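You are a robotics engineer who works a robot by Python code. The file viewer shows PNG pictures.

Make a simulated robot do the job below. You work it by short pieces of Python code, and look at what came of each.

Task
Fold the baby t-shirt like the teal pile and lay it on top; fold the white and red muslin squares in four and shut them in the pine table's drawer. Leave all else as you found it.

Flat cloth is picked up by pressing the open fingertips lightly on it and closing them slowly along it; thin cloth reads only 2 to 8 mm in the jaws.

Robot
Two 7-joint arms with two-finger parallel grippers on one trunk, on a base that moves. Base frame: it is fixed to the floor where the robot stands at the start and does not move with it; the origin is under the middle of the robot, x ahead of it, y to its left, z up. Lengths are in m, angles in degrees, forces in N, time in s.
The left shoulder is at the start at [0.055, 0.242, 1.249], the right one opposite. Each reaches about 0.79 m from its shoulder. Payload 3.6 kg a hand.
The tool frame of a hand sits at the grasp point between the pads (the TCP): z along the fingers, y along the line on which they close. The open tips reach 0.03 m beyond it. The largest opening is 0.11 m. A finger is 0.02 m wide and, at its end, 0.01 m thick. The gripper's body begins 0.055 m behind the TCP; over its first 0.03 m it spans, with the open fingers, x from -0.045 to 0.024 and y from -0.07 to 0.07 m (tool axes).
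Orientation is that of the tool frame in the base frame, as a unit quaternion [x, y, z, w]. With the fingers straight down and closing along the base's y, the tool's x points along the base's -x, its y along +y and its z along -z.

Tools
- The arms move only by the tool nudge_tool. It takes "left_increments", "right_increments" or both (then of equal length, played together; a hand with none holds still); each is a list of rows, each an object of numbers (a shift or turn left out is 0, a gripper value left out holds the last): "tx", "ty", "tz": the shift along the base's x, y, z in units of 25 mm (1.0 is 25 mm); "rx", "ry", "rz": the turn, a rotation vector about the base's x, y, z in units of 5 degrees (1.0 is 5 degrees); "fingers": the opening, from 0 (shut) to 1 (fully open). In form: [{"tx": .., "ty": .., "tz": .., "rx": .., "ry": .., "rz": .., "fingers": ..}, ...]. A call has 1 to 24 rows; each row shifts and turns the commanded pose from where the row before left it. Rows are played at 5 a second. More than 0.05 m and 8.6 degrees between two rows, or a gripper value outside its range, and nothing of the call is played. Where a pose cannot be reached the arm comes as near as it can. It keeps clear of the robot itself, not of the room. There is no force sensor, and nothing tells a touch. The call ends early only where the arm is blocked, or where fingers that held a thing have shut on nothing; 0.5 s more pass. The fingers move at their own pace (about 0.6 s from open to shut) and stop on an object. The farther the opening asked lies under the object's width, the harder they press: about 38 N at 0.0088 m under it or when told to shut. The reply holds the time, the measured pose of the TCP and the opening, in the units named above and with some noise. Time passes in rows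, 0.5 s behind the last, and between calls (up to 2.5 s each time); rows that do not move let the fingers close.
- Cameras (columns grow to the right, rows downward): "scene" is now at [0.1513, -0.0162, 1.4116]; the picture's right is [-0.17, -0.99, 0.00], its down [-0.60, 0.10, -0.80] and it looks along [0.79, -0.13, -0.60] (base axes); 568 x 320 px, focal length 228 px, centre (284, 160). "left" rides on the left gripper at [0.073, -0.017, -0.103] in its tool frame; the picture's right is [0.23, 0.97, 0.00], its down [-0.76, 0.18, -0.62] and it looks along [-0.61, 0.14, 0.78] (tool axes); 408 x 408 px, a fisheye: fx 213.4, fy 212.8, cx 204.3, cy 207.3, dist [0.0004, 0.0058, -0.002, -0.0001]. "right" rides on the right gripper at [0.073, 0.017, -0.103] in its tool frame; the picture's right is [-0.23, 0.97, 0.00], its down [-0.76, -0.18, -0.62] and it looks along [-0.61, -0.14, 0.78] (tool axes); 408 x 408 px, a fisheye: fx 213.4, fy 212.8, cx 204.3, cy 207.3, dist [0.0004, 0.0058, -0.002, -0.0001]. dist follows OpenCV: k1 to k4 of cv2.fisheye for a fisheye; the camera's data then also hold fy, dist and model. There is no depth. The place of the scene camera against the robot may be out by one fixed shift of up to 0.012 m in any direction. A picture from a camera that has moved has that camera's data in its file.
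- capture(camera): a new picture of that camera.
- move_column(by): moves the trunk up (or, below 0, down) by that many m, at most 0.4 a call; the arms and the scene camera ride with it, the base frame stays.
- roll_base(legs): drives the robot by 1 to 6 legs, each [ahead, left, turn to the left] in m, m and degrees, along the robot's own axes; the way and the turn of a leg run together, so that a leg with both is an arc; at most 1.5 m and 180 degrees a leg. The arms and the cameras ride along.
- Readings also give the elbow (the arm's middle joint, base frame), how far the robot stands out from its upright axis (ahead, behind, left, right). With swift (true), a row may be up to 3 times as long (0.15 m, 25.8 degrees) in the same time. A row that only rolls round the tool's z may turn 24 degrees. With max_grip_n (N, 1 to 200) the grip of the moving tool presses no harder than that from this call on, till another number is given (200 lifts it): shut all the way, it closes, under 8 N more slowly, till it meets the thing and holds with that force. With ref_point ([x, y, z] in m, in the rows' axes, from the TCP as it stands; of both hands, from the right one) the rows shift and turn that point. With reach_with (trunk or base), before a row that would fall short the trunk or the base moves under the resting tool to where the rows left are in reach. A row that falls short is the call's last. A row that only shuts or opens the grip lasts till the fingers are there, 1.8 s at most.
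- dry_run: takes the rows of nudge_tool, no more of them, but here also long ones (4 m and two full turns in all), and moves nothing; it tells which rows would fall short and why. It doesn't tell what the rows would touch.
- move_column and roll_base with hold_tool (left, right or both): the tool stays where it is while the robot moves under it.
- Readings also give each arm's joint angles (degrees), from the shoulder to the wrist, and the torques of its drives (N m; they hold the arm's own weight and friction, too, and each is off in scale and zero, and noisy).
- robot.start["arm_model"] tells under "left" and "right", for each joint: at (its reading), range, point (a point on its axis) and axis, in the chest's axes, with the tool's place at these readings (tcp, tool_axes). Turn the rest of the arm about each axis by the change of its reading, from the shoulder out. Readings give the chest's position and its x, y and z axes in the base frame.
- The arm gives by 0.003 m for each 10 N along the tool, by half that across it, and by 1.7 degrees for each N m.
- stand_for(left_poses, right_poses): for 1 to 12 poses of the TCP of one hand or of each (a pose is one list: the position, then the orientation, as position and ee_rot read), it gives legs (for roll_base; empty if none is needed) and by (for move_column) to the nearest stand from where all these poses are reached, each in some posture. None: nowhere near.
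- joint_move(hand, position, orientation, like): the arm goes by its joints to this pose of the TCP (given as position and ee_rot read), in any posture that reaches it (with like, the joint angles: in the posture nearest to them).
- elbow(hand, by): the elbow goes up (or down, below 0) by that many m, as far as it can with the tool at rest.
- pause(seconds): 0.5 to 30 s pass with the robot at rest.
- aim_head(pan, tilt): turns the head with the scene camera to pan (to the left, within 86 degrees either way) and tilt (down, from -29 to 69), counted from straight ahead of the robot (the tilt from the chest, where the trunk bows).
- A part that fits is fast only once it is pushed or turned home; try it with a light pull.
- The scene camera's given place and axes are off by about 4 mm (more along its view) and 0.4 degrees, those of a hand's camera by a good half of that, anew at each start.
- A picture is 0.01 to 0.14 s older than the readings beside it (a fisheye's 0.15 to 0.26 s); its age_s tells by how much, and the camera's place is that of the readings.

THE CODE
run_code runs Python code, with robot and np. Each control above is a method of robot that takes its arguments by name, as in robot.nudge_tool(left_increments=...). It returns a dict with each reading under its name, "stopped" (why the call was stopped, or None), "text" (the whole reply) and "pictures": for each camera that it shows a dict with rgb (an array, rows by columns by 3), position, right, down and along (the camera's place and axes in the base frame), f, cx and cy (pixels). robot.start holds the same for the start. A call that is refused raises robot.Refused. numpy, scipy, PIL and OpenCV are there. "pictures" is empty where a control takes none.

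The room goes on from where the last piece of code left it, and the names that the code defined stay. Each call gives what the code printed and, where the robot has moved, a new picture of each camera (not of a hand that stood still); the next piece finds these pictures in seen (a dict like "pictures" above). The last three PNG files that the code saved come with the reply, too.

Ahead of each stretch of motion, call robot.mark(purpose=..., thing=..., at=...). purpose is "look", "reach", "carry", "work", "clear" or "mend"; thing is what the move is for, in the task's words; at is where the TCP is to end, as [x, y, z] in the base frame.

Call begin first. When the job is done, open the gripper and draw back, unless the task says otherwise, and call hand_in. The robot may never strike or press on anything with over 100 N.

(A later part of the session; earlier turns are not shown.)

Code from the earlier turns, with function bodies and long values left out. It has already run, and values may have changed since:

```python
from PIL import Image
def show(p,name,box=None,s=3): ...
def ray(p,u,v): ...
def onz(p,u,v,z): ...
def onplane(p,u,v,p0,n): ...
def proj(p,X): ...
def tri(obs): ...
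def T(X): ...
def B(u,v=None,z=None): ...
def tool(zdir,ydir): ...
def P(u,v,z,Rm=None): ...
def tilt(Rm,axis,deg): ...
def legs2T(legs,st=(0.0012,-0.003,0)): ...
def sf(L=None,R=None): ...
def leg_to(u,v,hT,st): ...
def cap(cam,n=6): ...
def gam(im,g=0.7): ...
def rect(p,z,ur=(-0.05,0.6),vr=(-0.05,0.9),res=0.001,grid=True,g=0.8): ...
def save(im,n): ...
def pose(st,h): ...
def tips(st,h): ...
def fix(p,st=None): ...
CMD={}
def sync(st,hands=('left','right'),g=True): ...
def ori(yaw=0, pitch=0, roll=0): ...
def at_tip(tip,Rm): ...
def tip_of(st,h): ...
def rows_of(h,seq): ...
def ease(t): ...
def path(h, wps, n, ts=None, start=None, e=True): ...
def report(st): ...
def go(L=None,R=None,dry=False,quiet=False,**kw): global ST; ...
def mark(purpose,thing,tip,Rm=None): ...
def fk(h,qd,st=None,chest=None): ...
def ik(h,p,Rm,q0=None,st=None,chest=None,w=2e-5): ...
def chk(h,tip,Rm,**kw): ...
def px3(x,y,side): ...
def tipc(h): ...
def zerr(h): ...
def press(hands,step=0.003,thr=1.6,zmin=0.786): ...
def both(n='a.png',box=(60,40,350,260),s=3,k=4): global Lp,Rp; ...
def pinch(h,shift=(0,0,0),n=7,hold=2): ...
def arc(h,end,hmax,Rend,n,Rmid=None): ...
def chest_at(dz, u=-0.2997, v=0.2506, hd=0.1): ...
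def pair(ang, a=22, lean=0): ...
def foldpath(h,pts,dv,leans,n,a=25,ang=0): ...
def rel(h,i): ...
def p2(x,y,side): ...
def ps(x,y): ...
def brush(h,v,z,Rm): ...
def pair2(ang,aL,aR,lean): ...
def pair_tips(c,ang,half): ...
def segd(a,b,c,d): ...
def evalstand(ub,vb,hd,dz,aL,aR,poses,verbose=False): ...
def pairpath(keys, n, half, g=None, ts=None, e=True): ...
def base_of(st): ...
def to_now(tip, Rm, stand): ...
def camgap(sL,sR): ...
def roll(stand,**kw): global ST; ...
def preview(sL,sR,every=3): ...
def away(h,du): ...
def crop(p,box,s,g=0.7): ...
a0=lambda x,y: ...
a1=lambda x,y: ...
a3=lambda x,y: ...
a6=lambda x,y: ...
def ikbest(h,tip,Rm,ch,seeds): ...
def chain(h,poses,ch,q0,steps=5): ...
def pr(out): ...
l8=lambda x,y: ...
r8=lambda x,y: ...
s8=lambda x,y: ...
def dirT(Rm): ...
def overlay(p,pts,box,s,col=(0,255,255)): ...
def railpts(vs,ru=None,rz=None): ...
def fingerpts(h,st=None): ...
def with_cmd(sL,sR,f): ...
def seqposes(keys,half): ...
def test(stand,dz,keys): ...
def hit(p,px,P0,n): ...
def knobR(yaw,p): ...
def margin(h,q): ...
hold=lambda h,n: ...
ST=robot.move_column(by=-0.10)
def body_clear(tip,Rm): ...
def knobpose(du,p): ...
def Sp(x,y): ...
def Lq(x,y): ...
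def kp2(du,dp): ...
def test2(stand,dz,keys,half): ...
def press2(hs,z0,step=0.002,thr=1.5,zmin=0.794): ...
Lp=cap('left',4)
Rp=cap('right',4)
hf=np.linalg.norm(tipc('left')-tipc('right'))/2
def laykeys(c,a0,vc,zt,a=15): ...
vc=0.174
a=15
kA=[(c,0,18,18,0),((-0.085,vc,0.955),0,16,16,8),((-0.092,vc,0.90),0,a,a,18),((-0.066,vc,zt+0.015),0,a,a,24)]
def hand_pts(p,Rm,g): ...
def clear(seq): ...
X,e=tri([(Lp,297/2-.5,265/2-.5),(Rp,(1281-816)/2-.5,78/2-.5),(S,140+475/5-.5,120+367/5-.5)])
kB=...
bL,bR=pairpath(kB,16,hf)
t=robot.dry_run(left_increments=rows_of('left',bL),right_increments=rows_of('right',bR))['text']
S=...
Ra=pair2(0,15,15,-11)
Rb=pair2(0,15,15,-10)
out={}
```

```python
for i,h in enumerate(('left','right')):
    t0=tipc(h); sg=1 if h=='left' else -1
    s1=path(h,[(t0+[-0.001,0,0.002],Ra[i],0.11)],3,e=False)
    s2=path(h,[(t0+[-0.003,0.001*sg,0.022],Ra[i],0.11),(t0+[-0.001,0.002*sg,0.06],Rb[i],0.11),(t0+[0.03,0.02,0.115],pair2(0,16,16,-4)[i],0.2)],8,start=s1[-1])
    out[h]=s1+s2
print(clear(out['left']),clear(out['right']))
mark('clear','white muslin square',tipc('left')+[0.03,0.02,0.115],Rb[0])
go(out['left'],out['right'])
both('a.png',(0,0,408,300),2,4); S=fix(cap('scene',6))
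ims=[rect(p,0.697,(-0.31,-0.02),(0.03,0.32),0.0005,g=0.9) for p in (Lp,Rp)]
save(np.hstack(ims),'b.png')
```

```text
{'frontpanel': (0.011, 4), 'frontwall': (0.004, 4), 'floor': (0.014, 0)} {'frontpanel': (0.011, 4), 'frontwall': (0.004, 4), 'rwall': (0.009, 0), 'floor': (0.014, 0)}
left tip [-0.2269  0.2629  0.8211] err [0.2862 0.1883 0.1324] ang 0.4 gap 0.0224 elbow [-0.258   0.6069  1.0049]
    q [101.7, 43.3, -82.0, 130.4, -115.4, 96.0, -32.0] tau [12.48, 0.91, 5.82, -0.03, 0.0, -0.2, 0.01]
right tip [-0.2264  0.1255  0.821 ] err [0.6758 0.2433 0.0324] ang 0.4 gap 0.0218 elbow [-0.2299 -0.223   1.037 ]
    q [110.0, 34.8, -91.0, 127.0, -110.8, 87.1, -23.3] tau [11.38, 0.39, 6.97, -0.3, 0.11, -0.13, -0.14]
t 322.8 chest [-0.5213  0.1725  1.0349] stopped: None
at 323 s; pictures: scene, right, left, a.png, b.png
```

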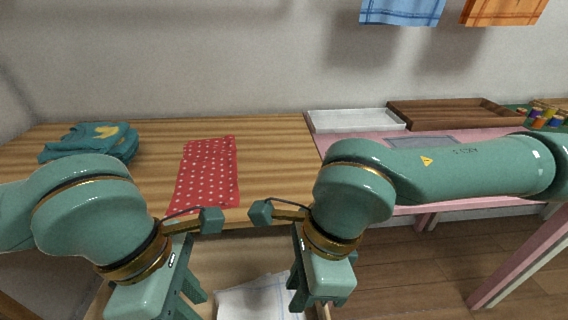

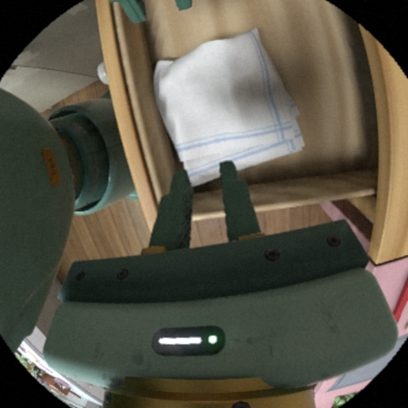

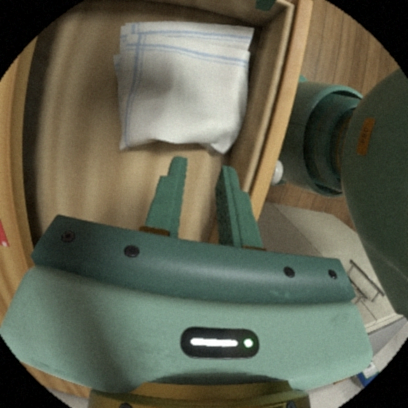

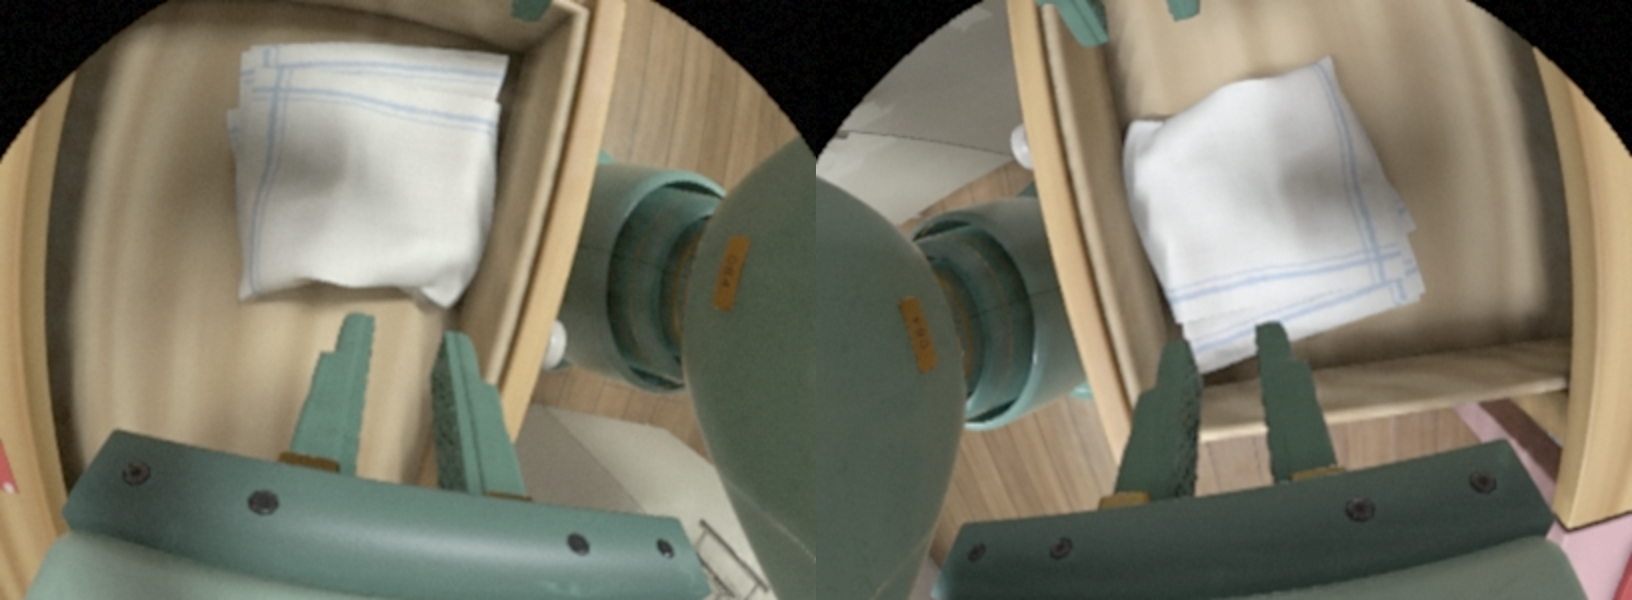

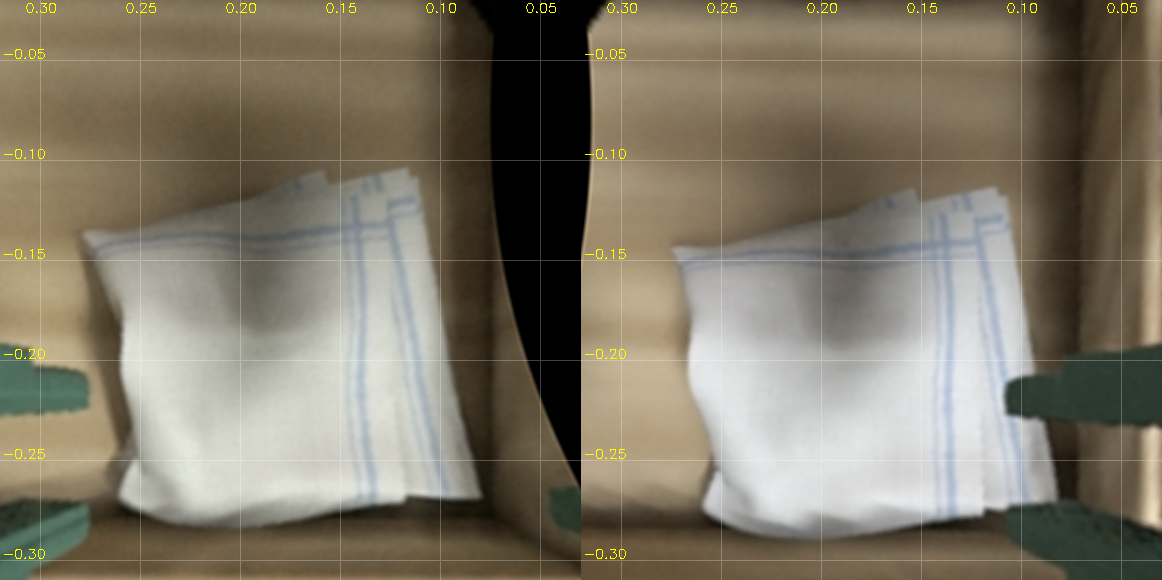

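```python
Lw,Rw=Lp,Rp
P2=(-0.535,0.25,0)
RLp,RRp=pair2(4,20,16,0)
tLn,RLn=to_now((0.146,0.383,0.885),RLp,P2); tRn,RRn=to_now((0.152,0.238,0.885),RRp,P2); print(tLn,tRn)
sL=path('left',[((-0.14,0.282,0.872),pair2(1,17,16,-1)[0],0.3),(tLn,RLn,0.41)],9); sR=path('right',[((-0.14,0.142,0.872),pair2(1,17,16,-1)[1],0.3),(tRn,RRn,0.41)],9)
t=robot.dry_run(left_increments=rows_of('left',sL),right_increments=rows_of('right',sR))['text']; print(t,camgap(sL,sR))
if 'every row' in t:
    mark('reach','red muslin square',(0.152,0.238,0.799),RRp)
    go(sL,sR,quiet=True)
    Lw2=cap('left',4); Rw2=cap('right',4); Sw=fix(cap('scene',4))
    roll(P2); report(ST)
    Lp=cap('left',4); Rp=cap('right',4); S=fix(cap('scene',4))
    ims=[rect(p,0.803,(-0.06,0.36),(0.17,0.45),0.0005) for p in (Lp,Rp,S)]
    save(np.hstack(ims),'b.png')
    save(np.array(Image.fromarray(gam(Sw['rgb'],1.0)).crop((160,200,360,320)).resize((1400,840),Image.BICUBIC)),'s.png')
```

```text
[0.0447 0.305  0.885 ] [0.0507 0.16   0.885 ]
every row is in reach [0.07 0.07 0.07 0.08 0.08 0.08 0.09 0.09 0.09]
[ 0.101  0.078 -0.   ] -> [-0.535  0.251 -0.1  ] None [0.75, 0.31, 0.42, 0.3]
left tip [0.1472 0.3839 0.8843] err [0. 0. 0.] ang 0.0 gap 0.0451 elbow [-0.1081  0.6001  1.0541]
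    q [112.7, 25.4, -85.3, 60.9, -106.4, 102.4, -81.8] tau [18.22, 0.05, 5.71, 0.04, 0.28, -0.1, -0.01]
right tip [0.1532 0.2391 0.8836] err [0. 0. 0.] ang 0.0 gap 0.0438 elbow [-0.0914  0.0317  1.0739]
    q [117.3, 1.2, -96.4, 37.7, -98.1, 102.4, -89.8] tau [18.12, 0.66, 4.94, -1.97, 0.26, 0.13, -0.22]
t 327.7 chest [-0.4188  0.2518  1.0348] stopped: None
at 328 s; pictures: scene, right, left, b.png, s.png
```

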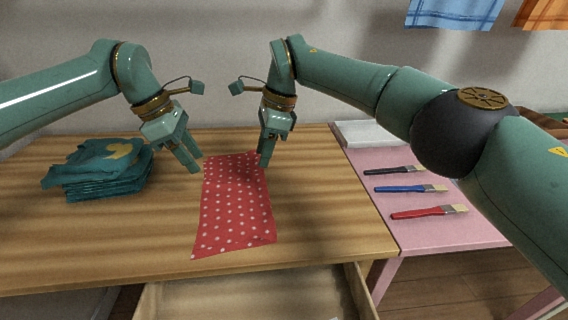

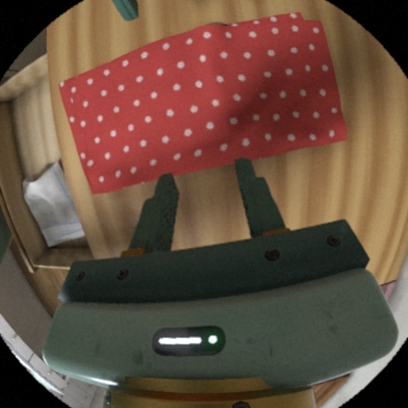

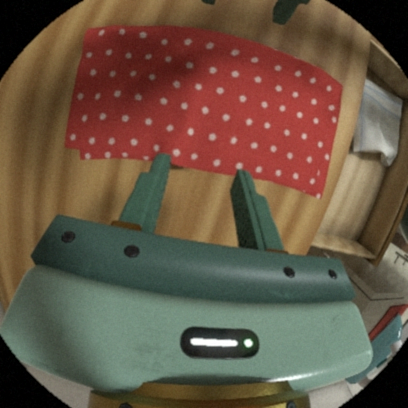

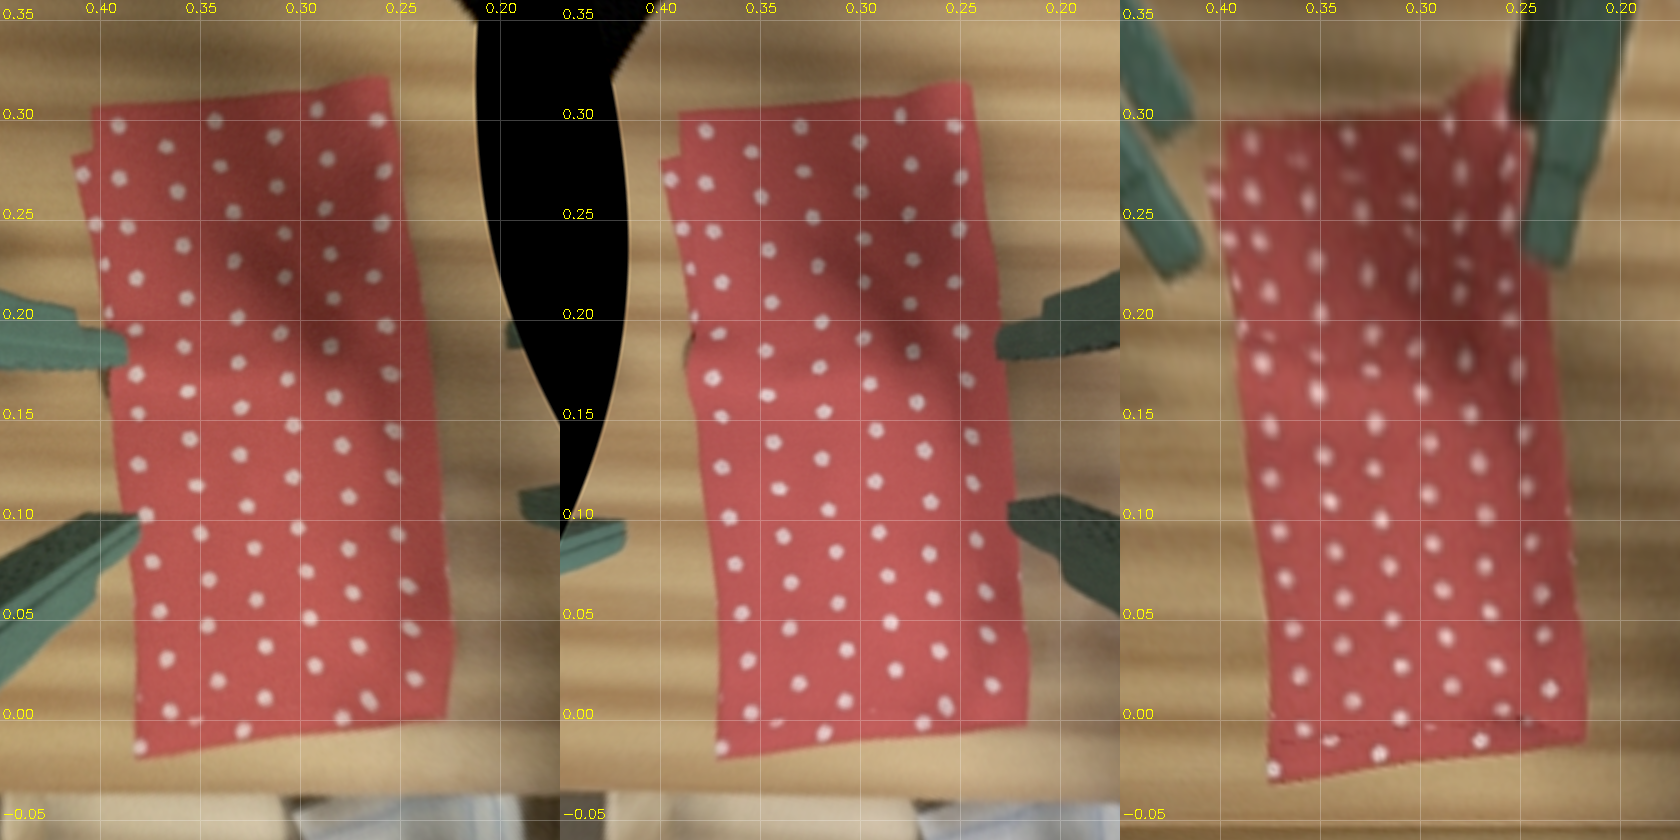

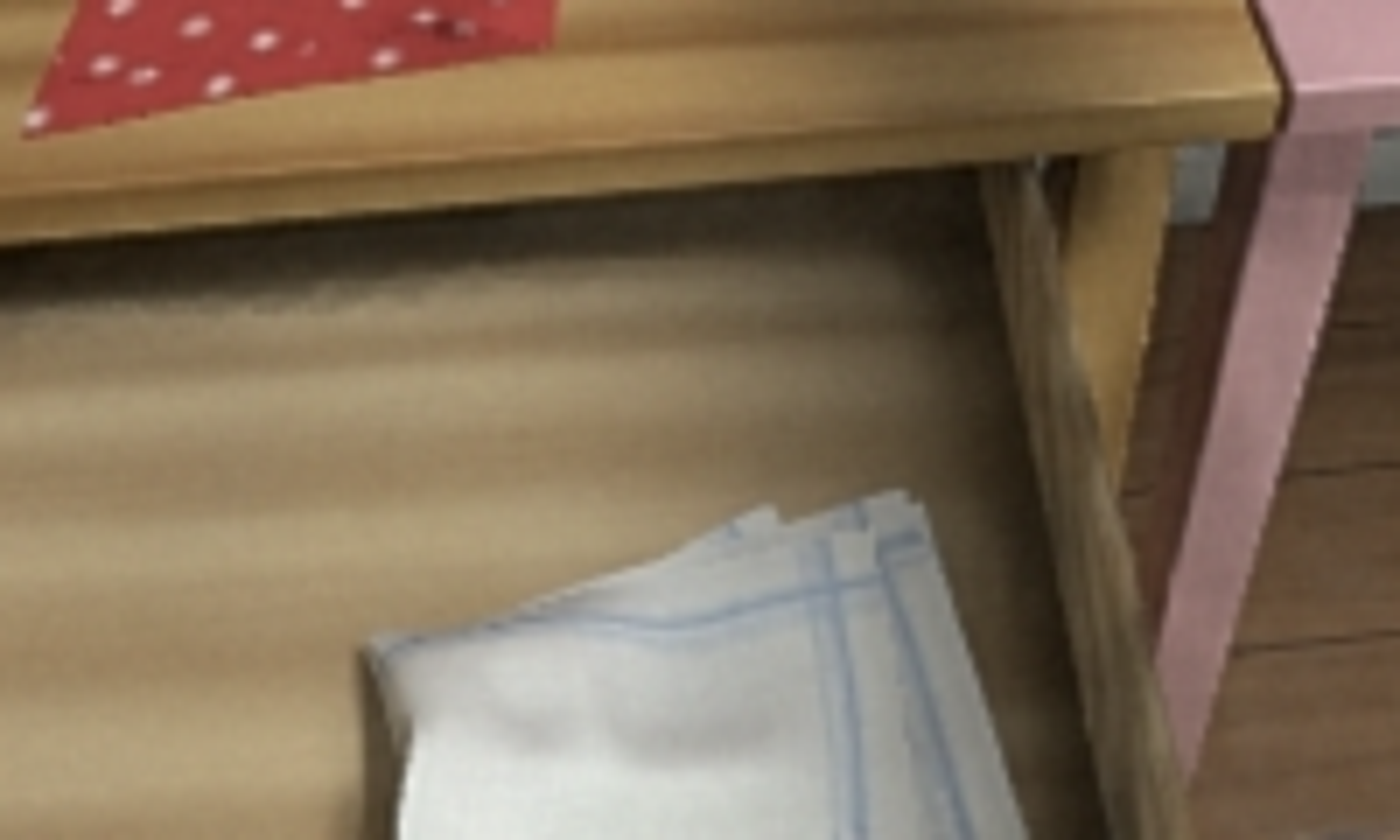

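```python
RLp,RRp=pair2(5,20,16,0)
sL=path('left',[((0.142,0.3815,0.812),RLp,0.41),((0.142,0.3815,0.8005),RLp,0.41)],7,ts=[0.7,1]); sR=path('right',[((0.156,0.238,0.812),RRp,0.41),((0.156,0.238,0.7995),RRp,0.41)],7,ts=[0.7,1])
go(sL,sR,quiet=True); print(zerr('left'),zerr('right'),ST['left_joint torques'],ST['right_joint torques'])
hs=[h for h in CMD if zerr(h)<1.5]
if hs: press2(hs,{h:0 for h in CMD},step=0.002,thr=1.7)
mark('work','red muslin square',(0.143,0.3655,0.80),RLp)
go(path('left',[(tipc('left')+[0.0014,-0.016,0],None,None)],4),None,quiet=True); print(zerr('left'),zerr('right'))
both('a.png',(100,80,320,260),4,4)
ims=[rect(p,0.802,(0.05,0.25),vr,0.00025) for p,vr in ((Lp,(0.29,0.45)),(Rp,(0.17,0.33)))]
save(np.hstack(ims),'b.png')
```

```text
0.7092213764228195 2.2621491218504097 [17.3, 0.9, 5.57, 0.38, 0.13, -0.1, -0.05] [15.92, 0.73, 4.15, -0.76, 0.23, 0.2, -0.14]
[('left', 0.7985, 2.6, [15.54, 0.74, 4.76, -0.29])]
2.5092213764228433 2.2621491218504097
at 331 s; pictures: scene, right, left, a.png, b.png
```

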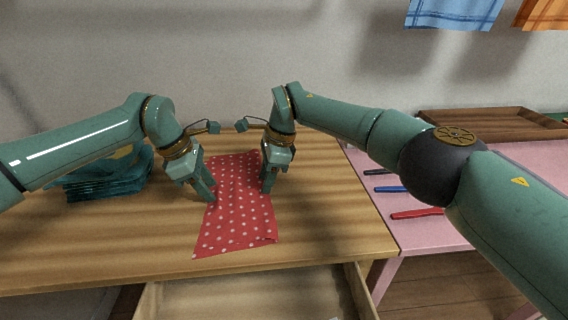

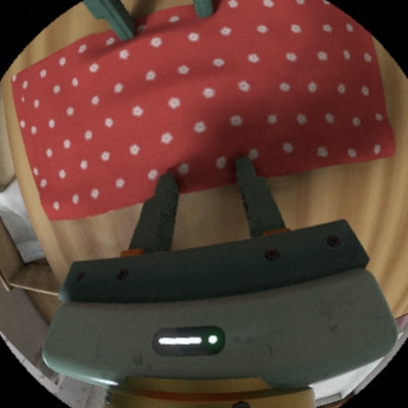

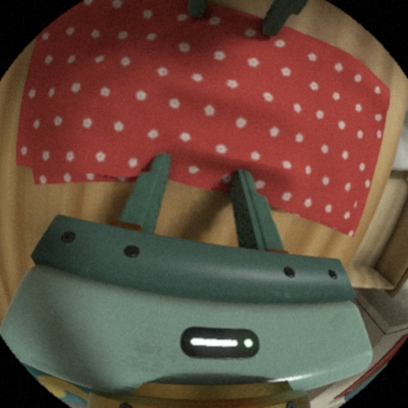

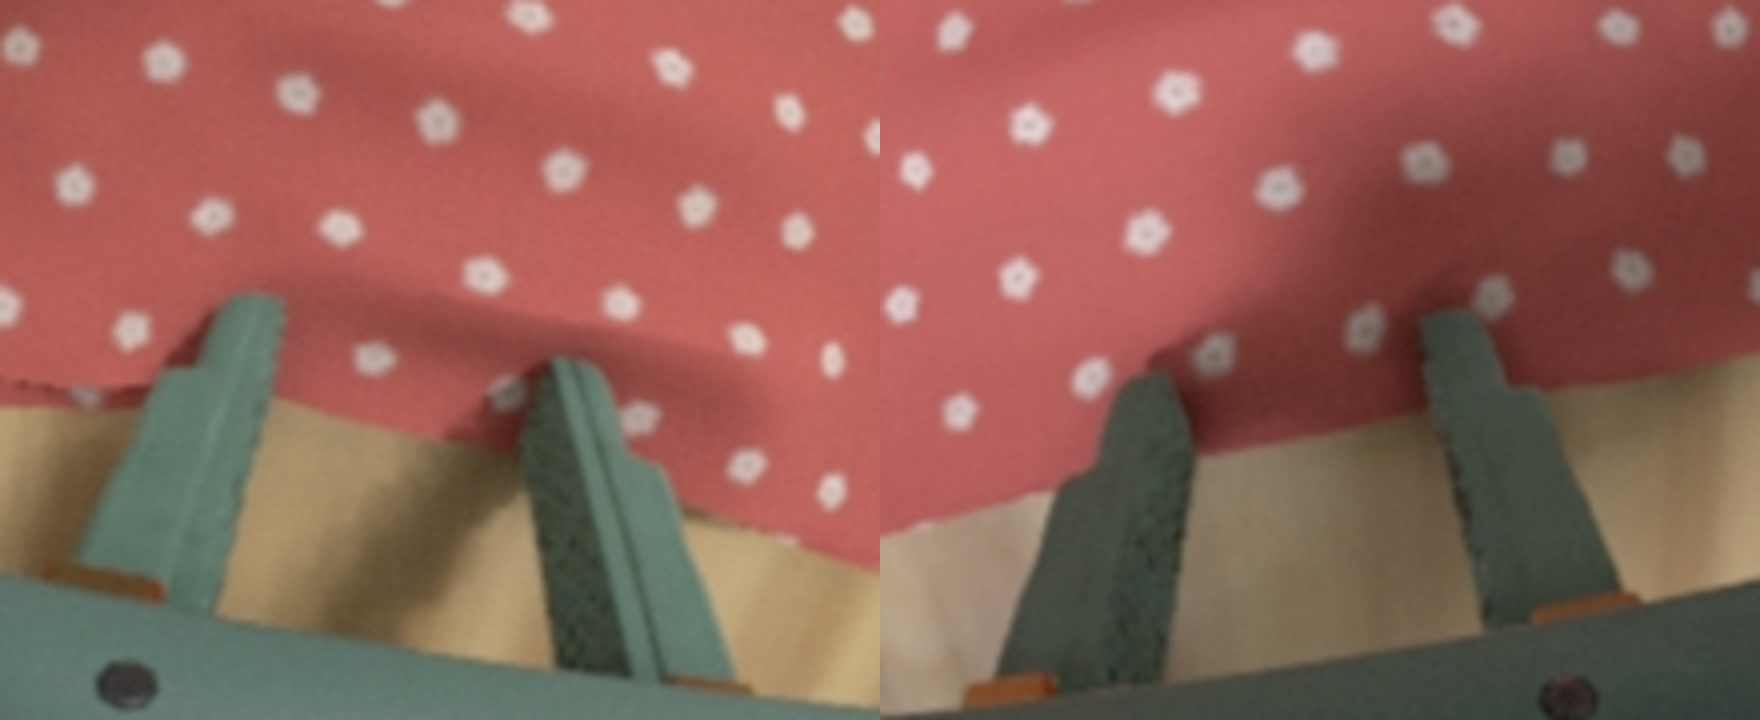

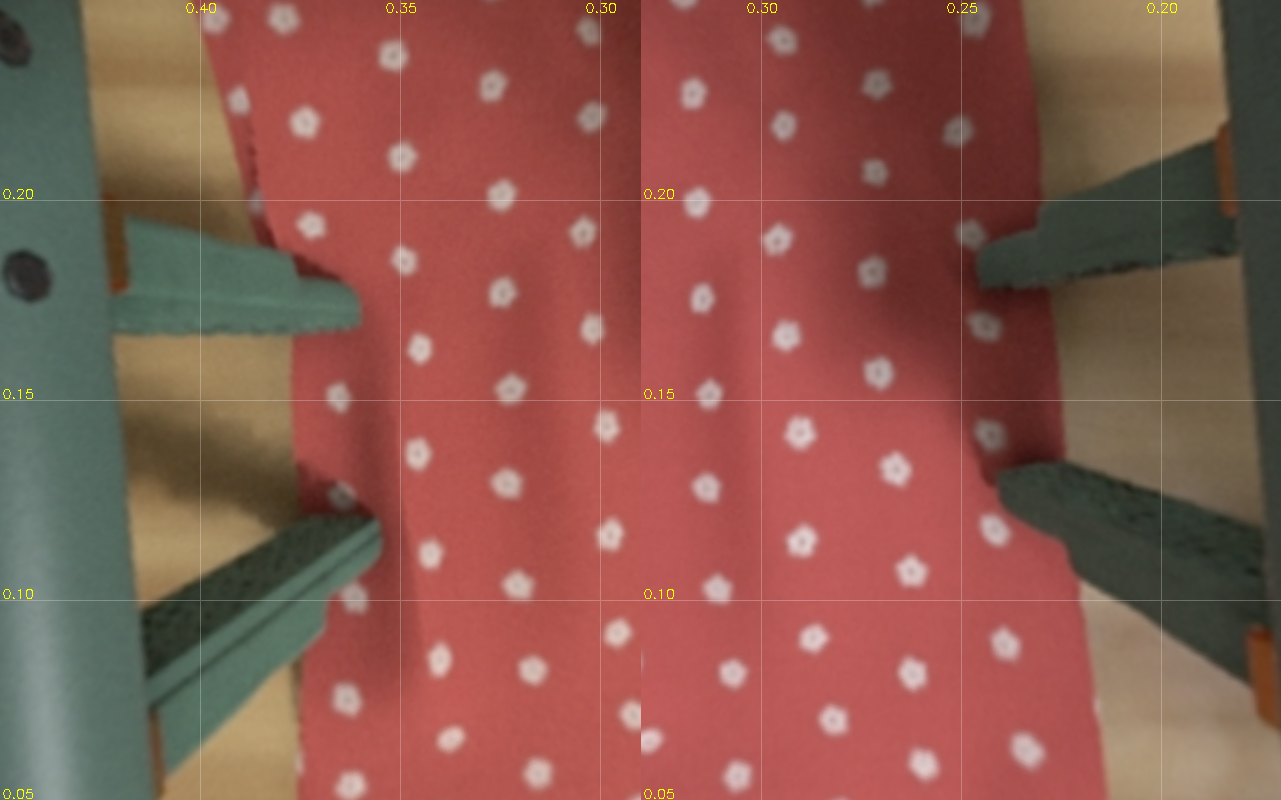

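```python
Lq0,Rq0=Lp,Rp; S0=fix(cap('scene',4))
go(pinch('left',n=10),pinch('right',n=10))
both('a.png',(100,80,320,260),4,4); S=fix(cap('scene',6))
ims=[rect(p,0.803,(-0.06,0.36),(0.17,0.45),0.0005) for p in (Lq0,Lp,S)]
save(np.hstack(ims),'b.png')
```

```text
STOPPED time_s: 349.4
left_position: [1.1656, 0.2044, 0.8293]
left_ee_rot: [-0.662, 0.729, -0.117, -0.127]
left_finger_gap: 0.0048
left_joint angles: [103.6, 24.9, -85.0, 64.1, -108.1, 91.9, -74.8]
left_joint torques: [17.25, 0.71, 5.35, 0.48, 0.1, -0.17, -0.01]
left_elbow: [0.9619, 0.4691, 1.0071]
right_position: [1.1527, 0.0579, 0.8306]
right_ee_rot: [0.733, 0.666, 0.105, -0.093]
right_finger_gap: 0.0042
right_joint angles: [108.9, 2.0, -96.4, 38.8, -98.7, 93.2, -88.3]
right_joint torques: [17.26, 0.16, 4.55, -1.28, 0.2, -0.02, -0.17]
right_elbow: [0.8751, -0.0948, 1.0291]
left joints allow a turn about the tool's z of: [90.0, -260.0]
right joints allow a turn about the tool's z of: [260.0, -80.0]
trunk travel left (down, up): [-0.148, 0.615]
robot x, y, heading: [0.4773, 0.2073, -10.7]
stands out: [0.75, 0.31, 0.42, 0.3]
chest position: [0.5907, 0.186, 1.0349]
chest axes: [[0.9329, -0.1741, -0.3151], [0.1835, 0.983, -0.0001], [0.3098, -0.0578, 0.949]]
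head pan, tilt: [-6.0, 35.9]
stopped in row 9 (left hand): the held thing left the tool; the commanded pose is now the measured one
left tip [0.143  0.3648 0.8011] err [-0.4504 -0.7922  2.6092] ang 0.2 gap 0.0048 elbow [-0.1069  0.5976  1.0071]
    q [103.6, 24.9, -85.0, 64.1, -108.1, 91.9, -74.8] tau [17.25, 0.71, 5.35, 0.48, 0.1, -0.17, -0.01]
right tip [0.1557 0.2369 0.8018] err [-0.3963 -1.206   2.2621] ang 0.3 gap 0.0042 elbow [-0.0884  0.0274  1.0291]
    q [108.9, 2.0, -96.4, 38.8, -98.7, 93.2, -88.3] tau [17.26, 0.16, 4.55, -1.28, 0.2, -0.02, -0.17]
t 349.4 chest [-0.4196  0.2511  1.0349] stopped: stopped in row 9 (left hand): the held thing left the tool; the commanded pose is now the measured one
at 349 s; pictures: scene, right, left, a.png, b.png
```

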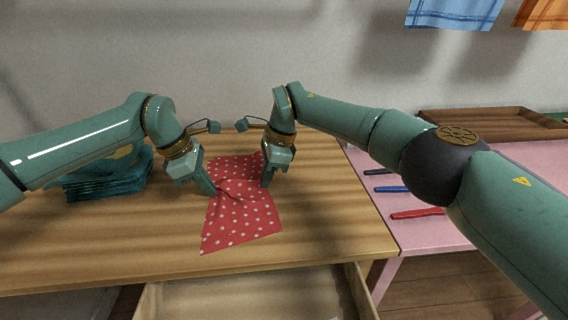

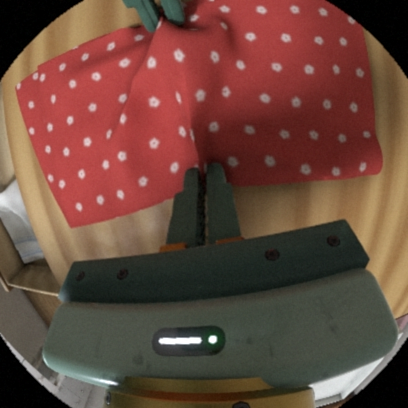

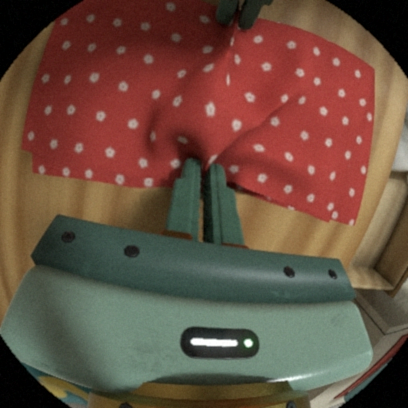

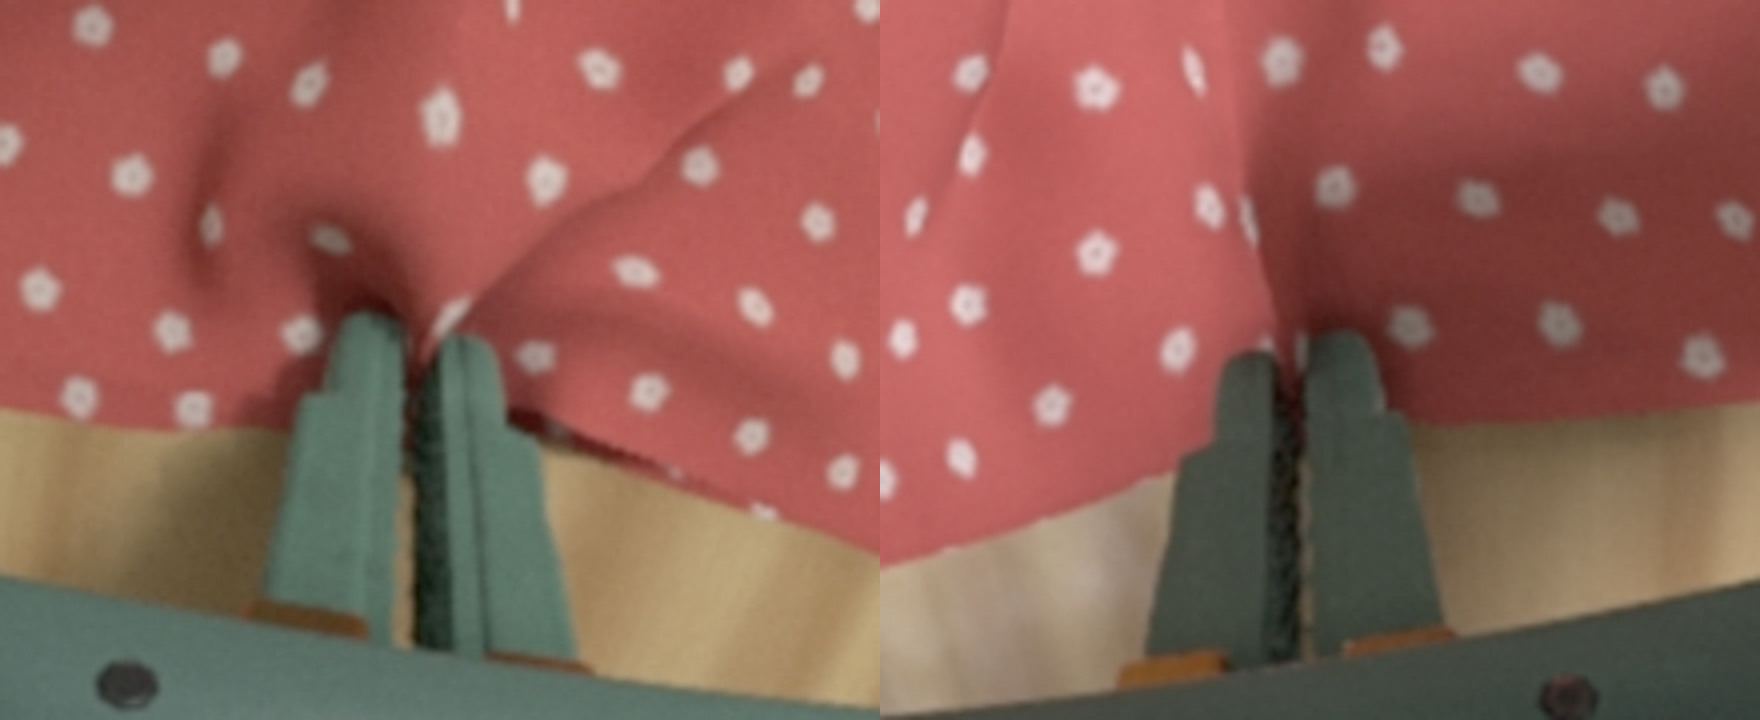

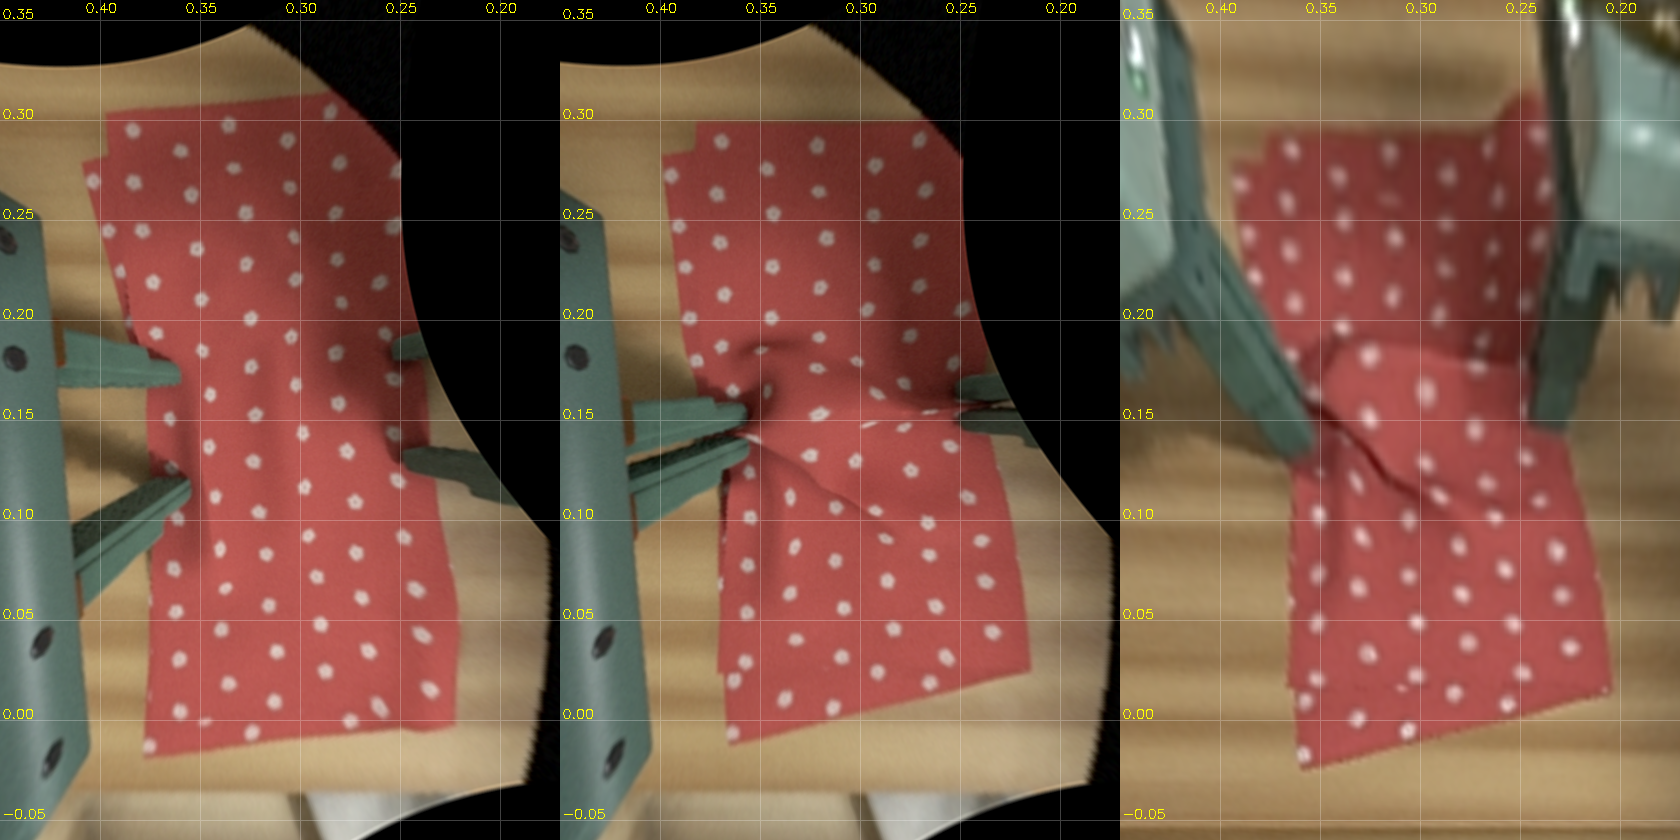

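```python
sync(ST,g=False)
for h in CMD: CMD[h][2]=0.0
print(tipc('left'),tipc('right'))
mark('mend','red muslin square (bare the bottom layer to pinch it)',(0.143,0.347,0.803),RLp)
go(hold('left',1),hold('right',1),quiet=True); print(ST['left_finger_gap'],ST['right_finger_gap'])
tl=tipc('left')
go(path('left',[(tl+[0,-0.002,0.012],None,0.0),(tl+[0.001,-0.018,0.014],None,0.0)],5),None)
both('a.png',(100,80,320,260),4,4); S=fix(cap('scene',6))
ims=[rect(p,0.803,(-0.06,0.36),(0.17,0.45),0.0005) for p in (Lp,Rp,S)]
save(np.hstack(ims),'b.png')
```

```text
[0.143  0.3648 0.8011] [0.1557 0.2369 0.8018]
0.0019 0.0022
left tip [0.1442 0.3466 0.8148] err [ 0.1671 -0.1958 -0.3   ] ang 0.0 gap 0.0019 elbow [-0.1025  0.585   1.0149]
    q [105.1, 22.4, -85.0, 62.8, -108.1, 93.0, -73.7] tau [19.36, 0.41, 5.8, 0.17, 0.25, -0.07, -0.04]
right tip [0.1557 0.2371 0.8018] err [0.0615 0.215  0.    ] ang 0.0 gap 0.0022 elbow [-0.0887  0.0281  1.029 ]
    q [108.9, 2.0, -96.4, 38.7, -98.7, 93.3, -88.3] tau [17.89, 0.13, 4.74, -1.02, 0.15, 0.08, -0.19]
t 351.9 chest [-0.4196  0.2512  1.035 ] stopped: None
at 352 s; pictures: scene, left, a.png, b.png
```

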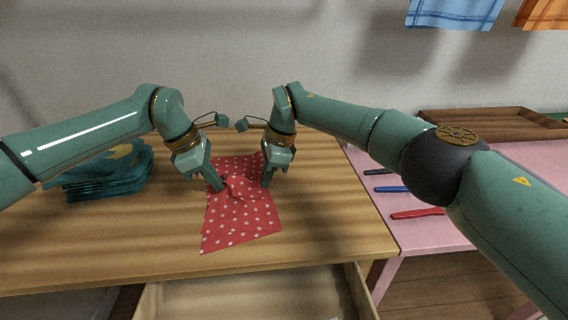

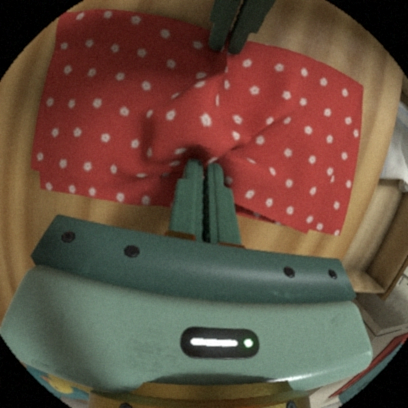

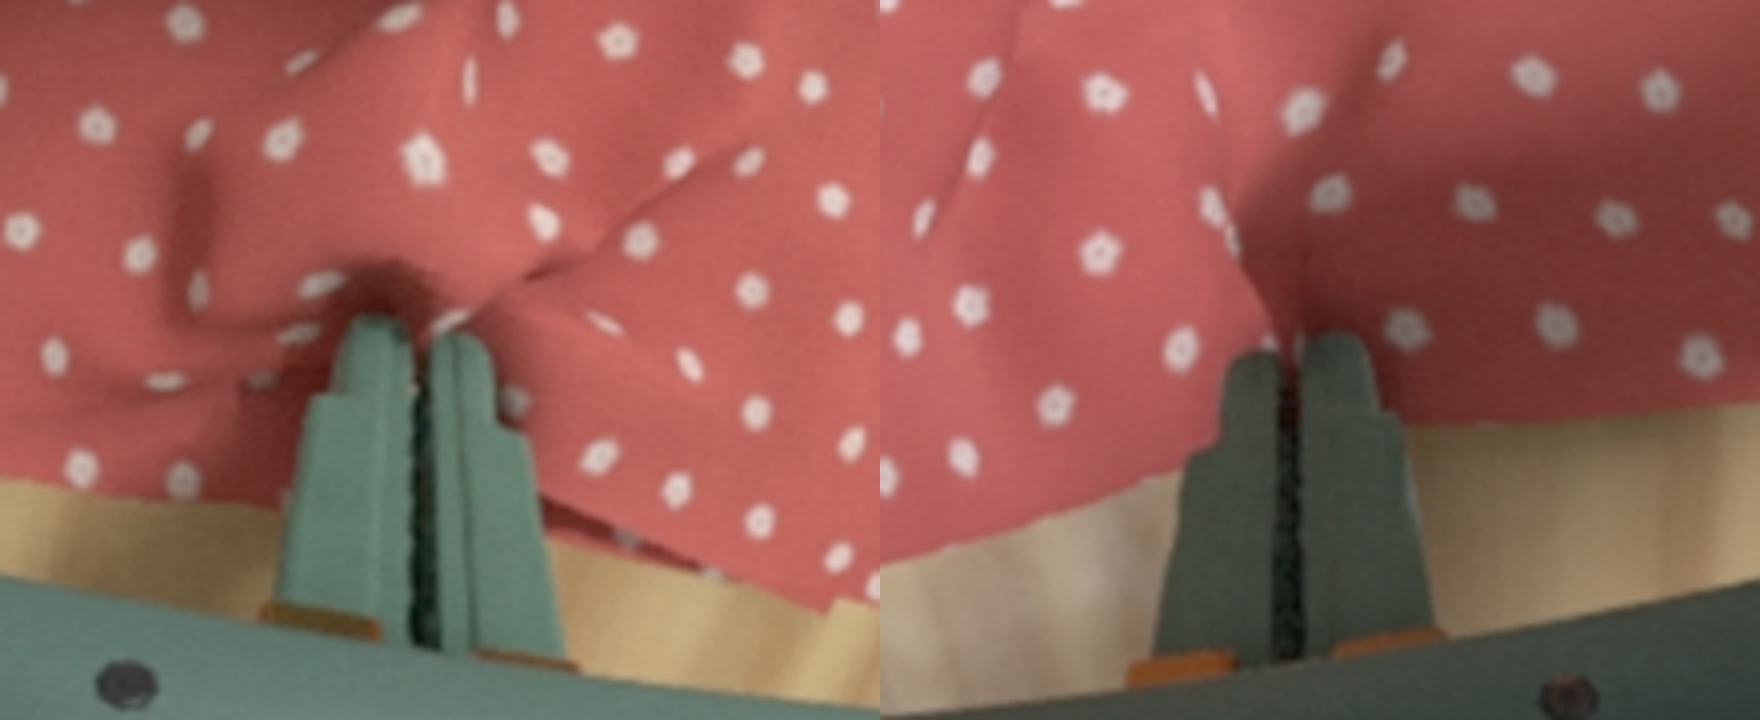

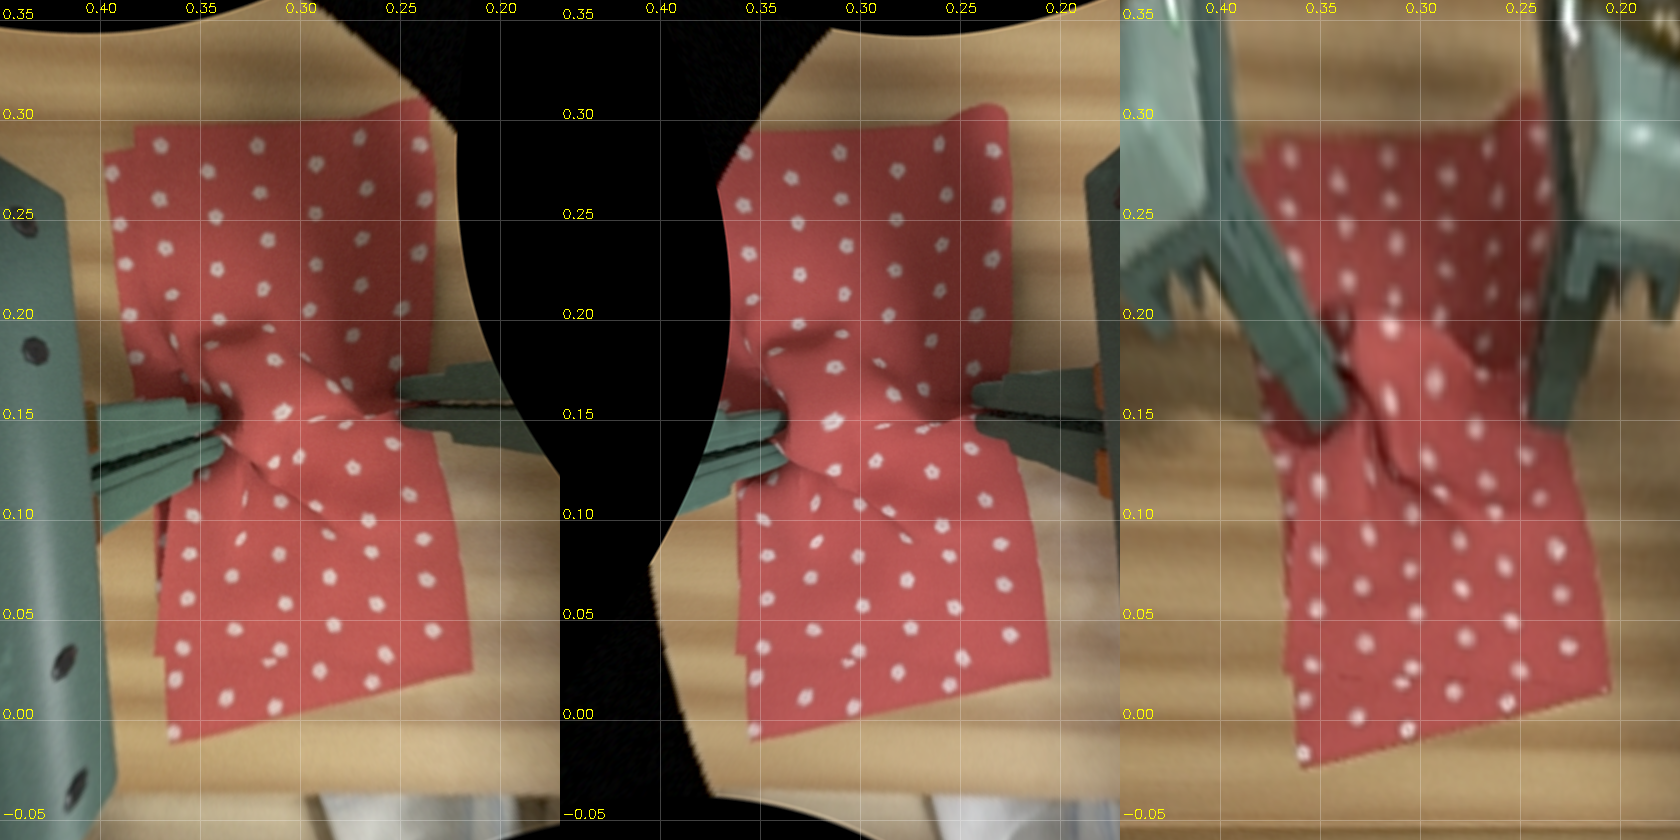

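```python
s1=path('left',[((0.143,0.3535,0.8005),None,0.0)],3)
s2=path('left',[((0.143,0.3535,0.7998),None,0.41)],6,e=False,start=s1[-1])
s3=path('left',[((0.143,0.356,0.812),None,0.41),((0.142,0.366,0.822),None,0.41)],4,start=s2[-1])
go(s1+s2+[s2[-1]]+s3,None)
both('a.png',(100,80,320,260),4,4); S=fix(cap('scene',6))
ims=[rect(p,0.802,(-0.06,0.36),(0.17,0.45),0.0005) for p in (Lp,S)]+[rect(Lp,0.802,(0.04,0.25),(0.30,0.44),0.00025)]
save(np.hstack([i[:840] for i in ims]),'b.png')
```

```text
left tip [0.1421 0.366  0.8225] err [ 0.1057 -0.0823  0.49  ] ang 0.2 gap 0.0448 elbow [-0.1072  0.5996  1.0199]
    q [106.0, 25.2, -85.3, 64.6, -107.6, 94.1, -75.0] tau [18.34, 0.07, 5.77, -0.02, 0.33, -0.07, 0.01]
right tip [0.1557 0.237  0.8018] err [-0.0184  0.0983  0.    ] ang 0.0 gap 0.0022 elbow [-0.0887  0.0281  1.029 ]
    q [108.9, 2.0, -96.4, 38.7, -98.7, 93.3, -88.3] tau [17.73, 0.09, 4.75, -0.77, 0.23, -0.03, -0.13]
t 356.4 chest [-0.4195  0.251   1.035 ] stopped: None
at 356 s; pictures: scene, left, a.png, b.png
```

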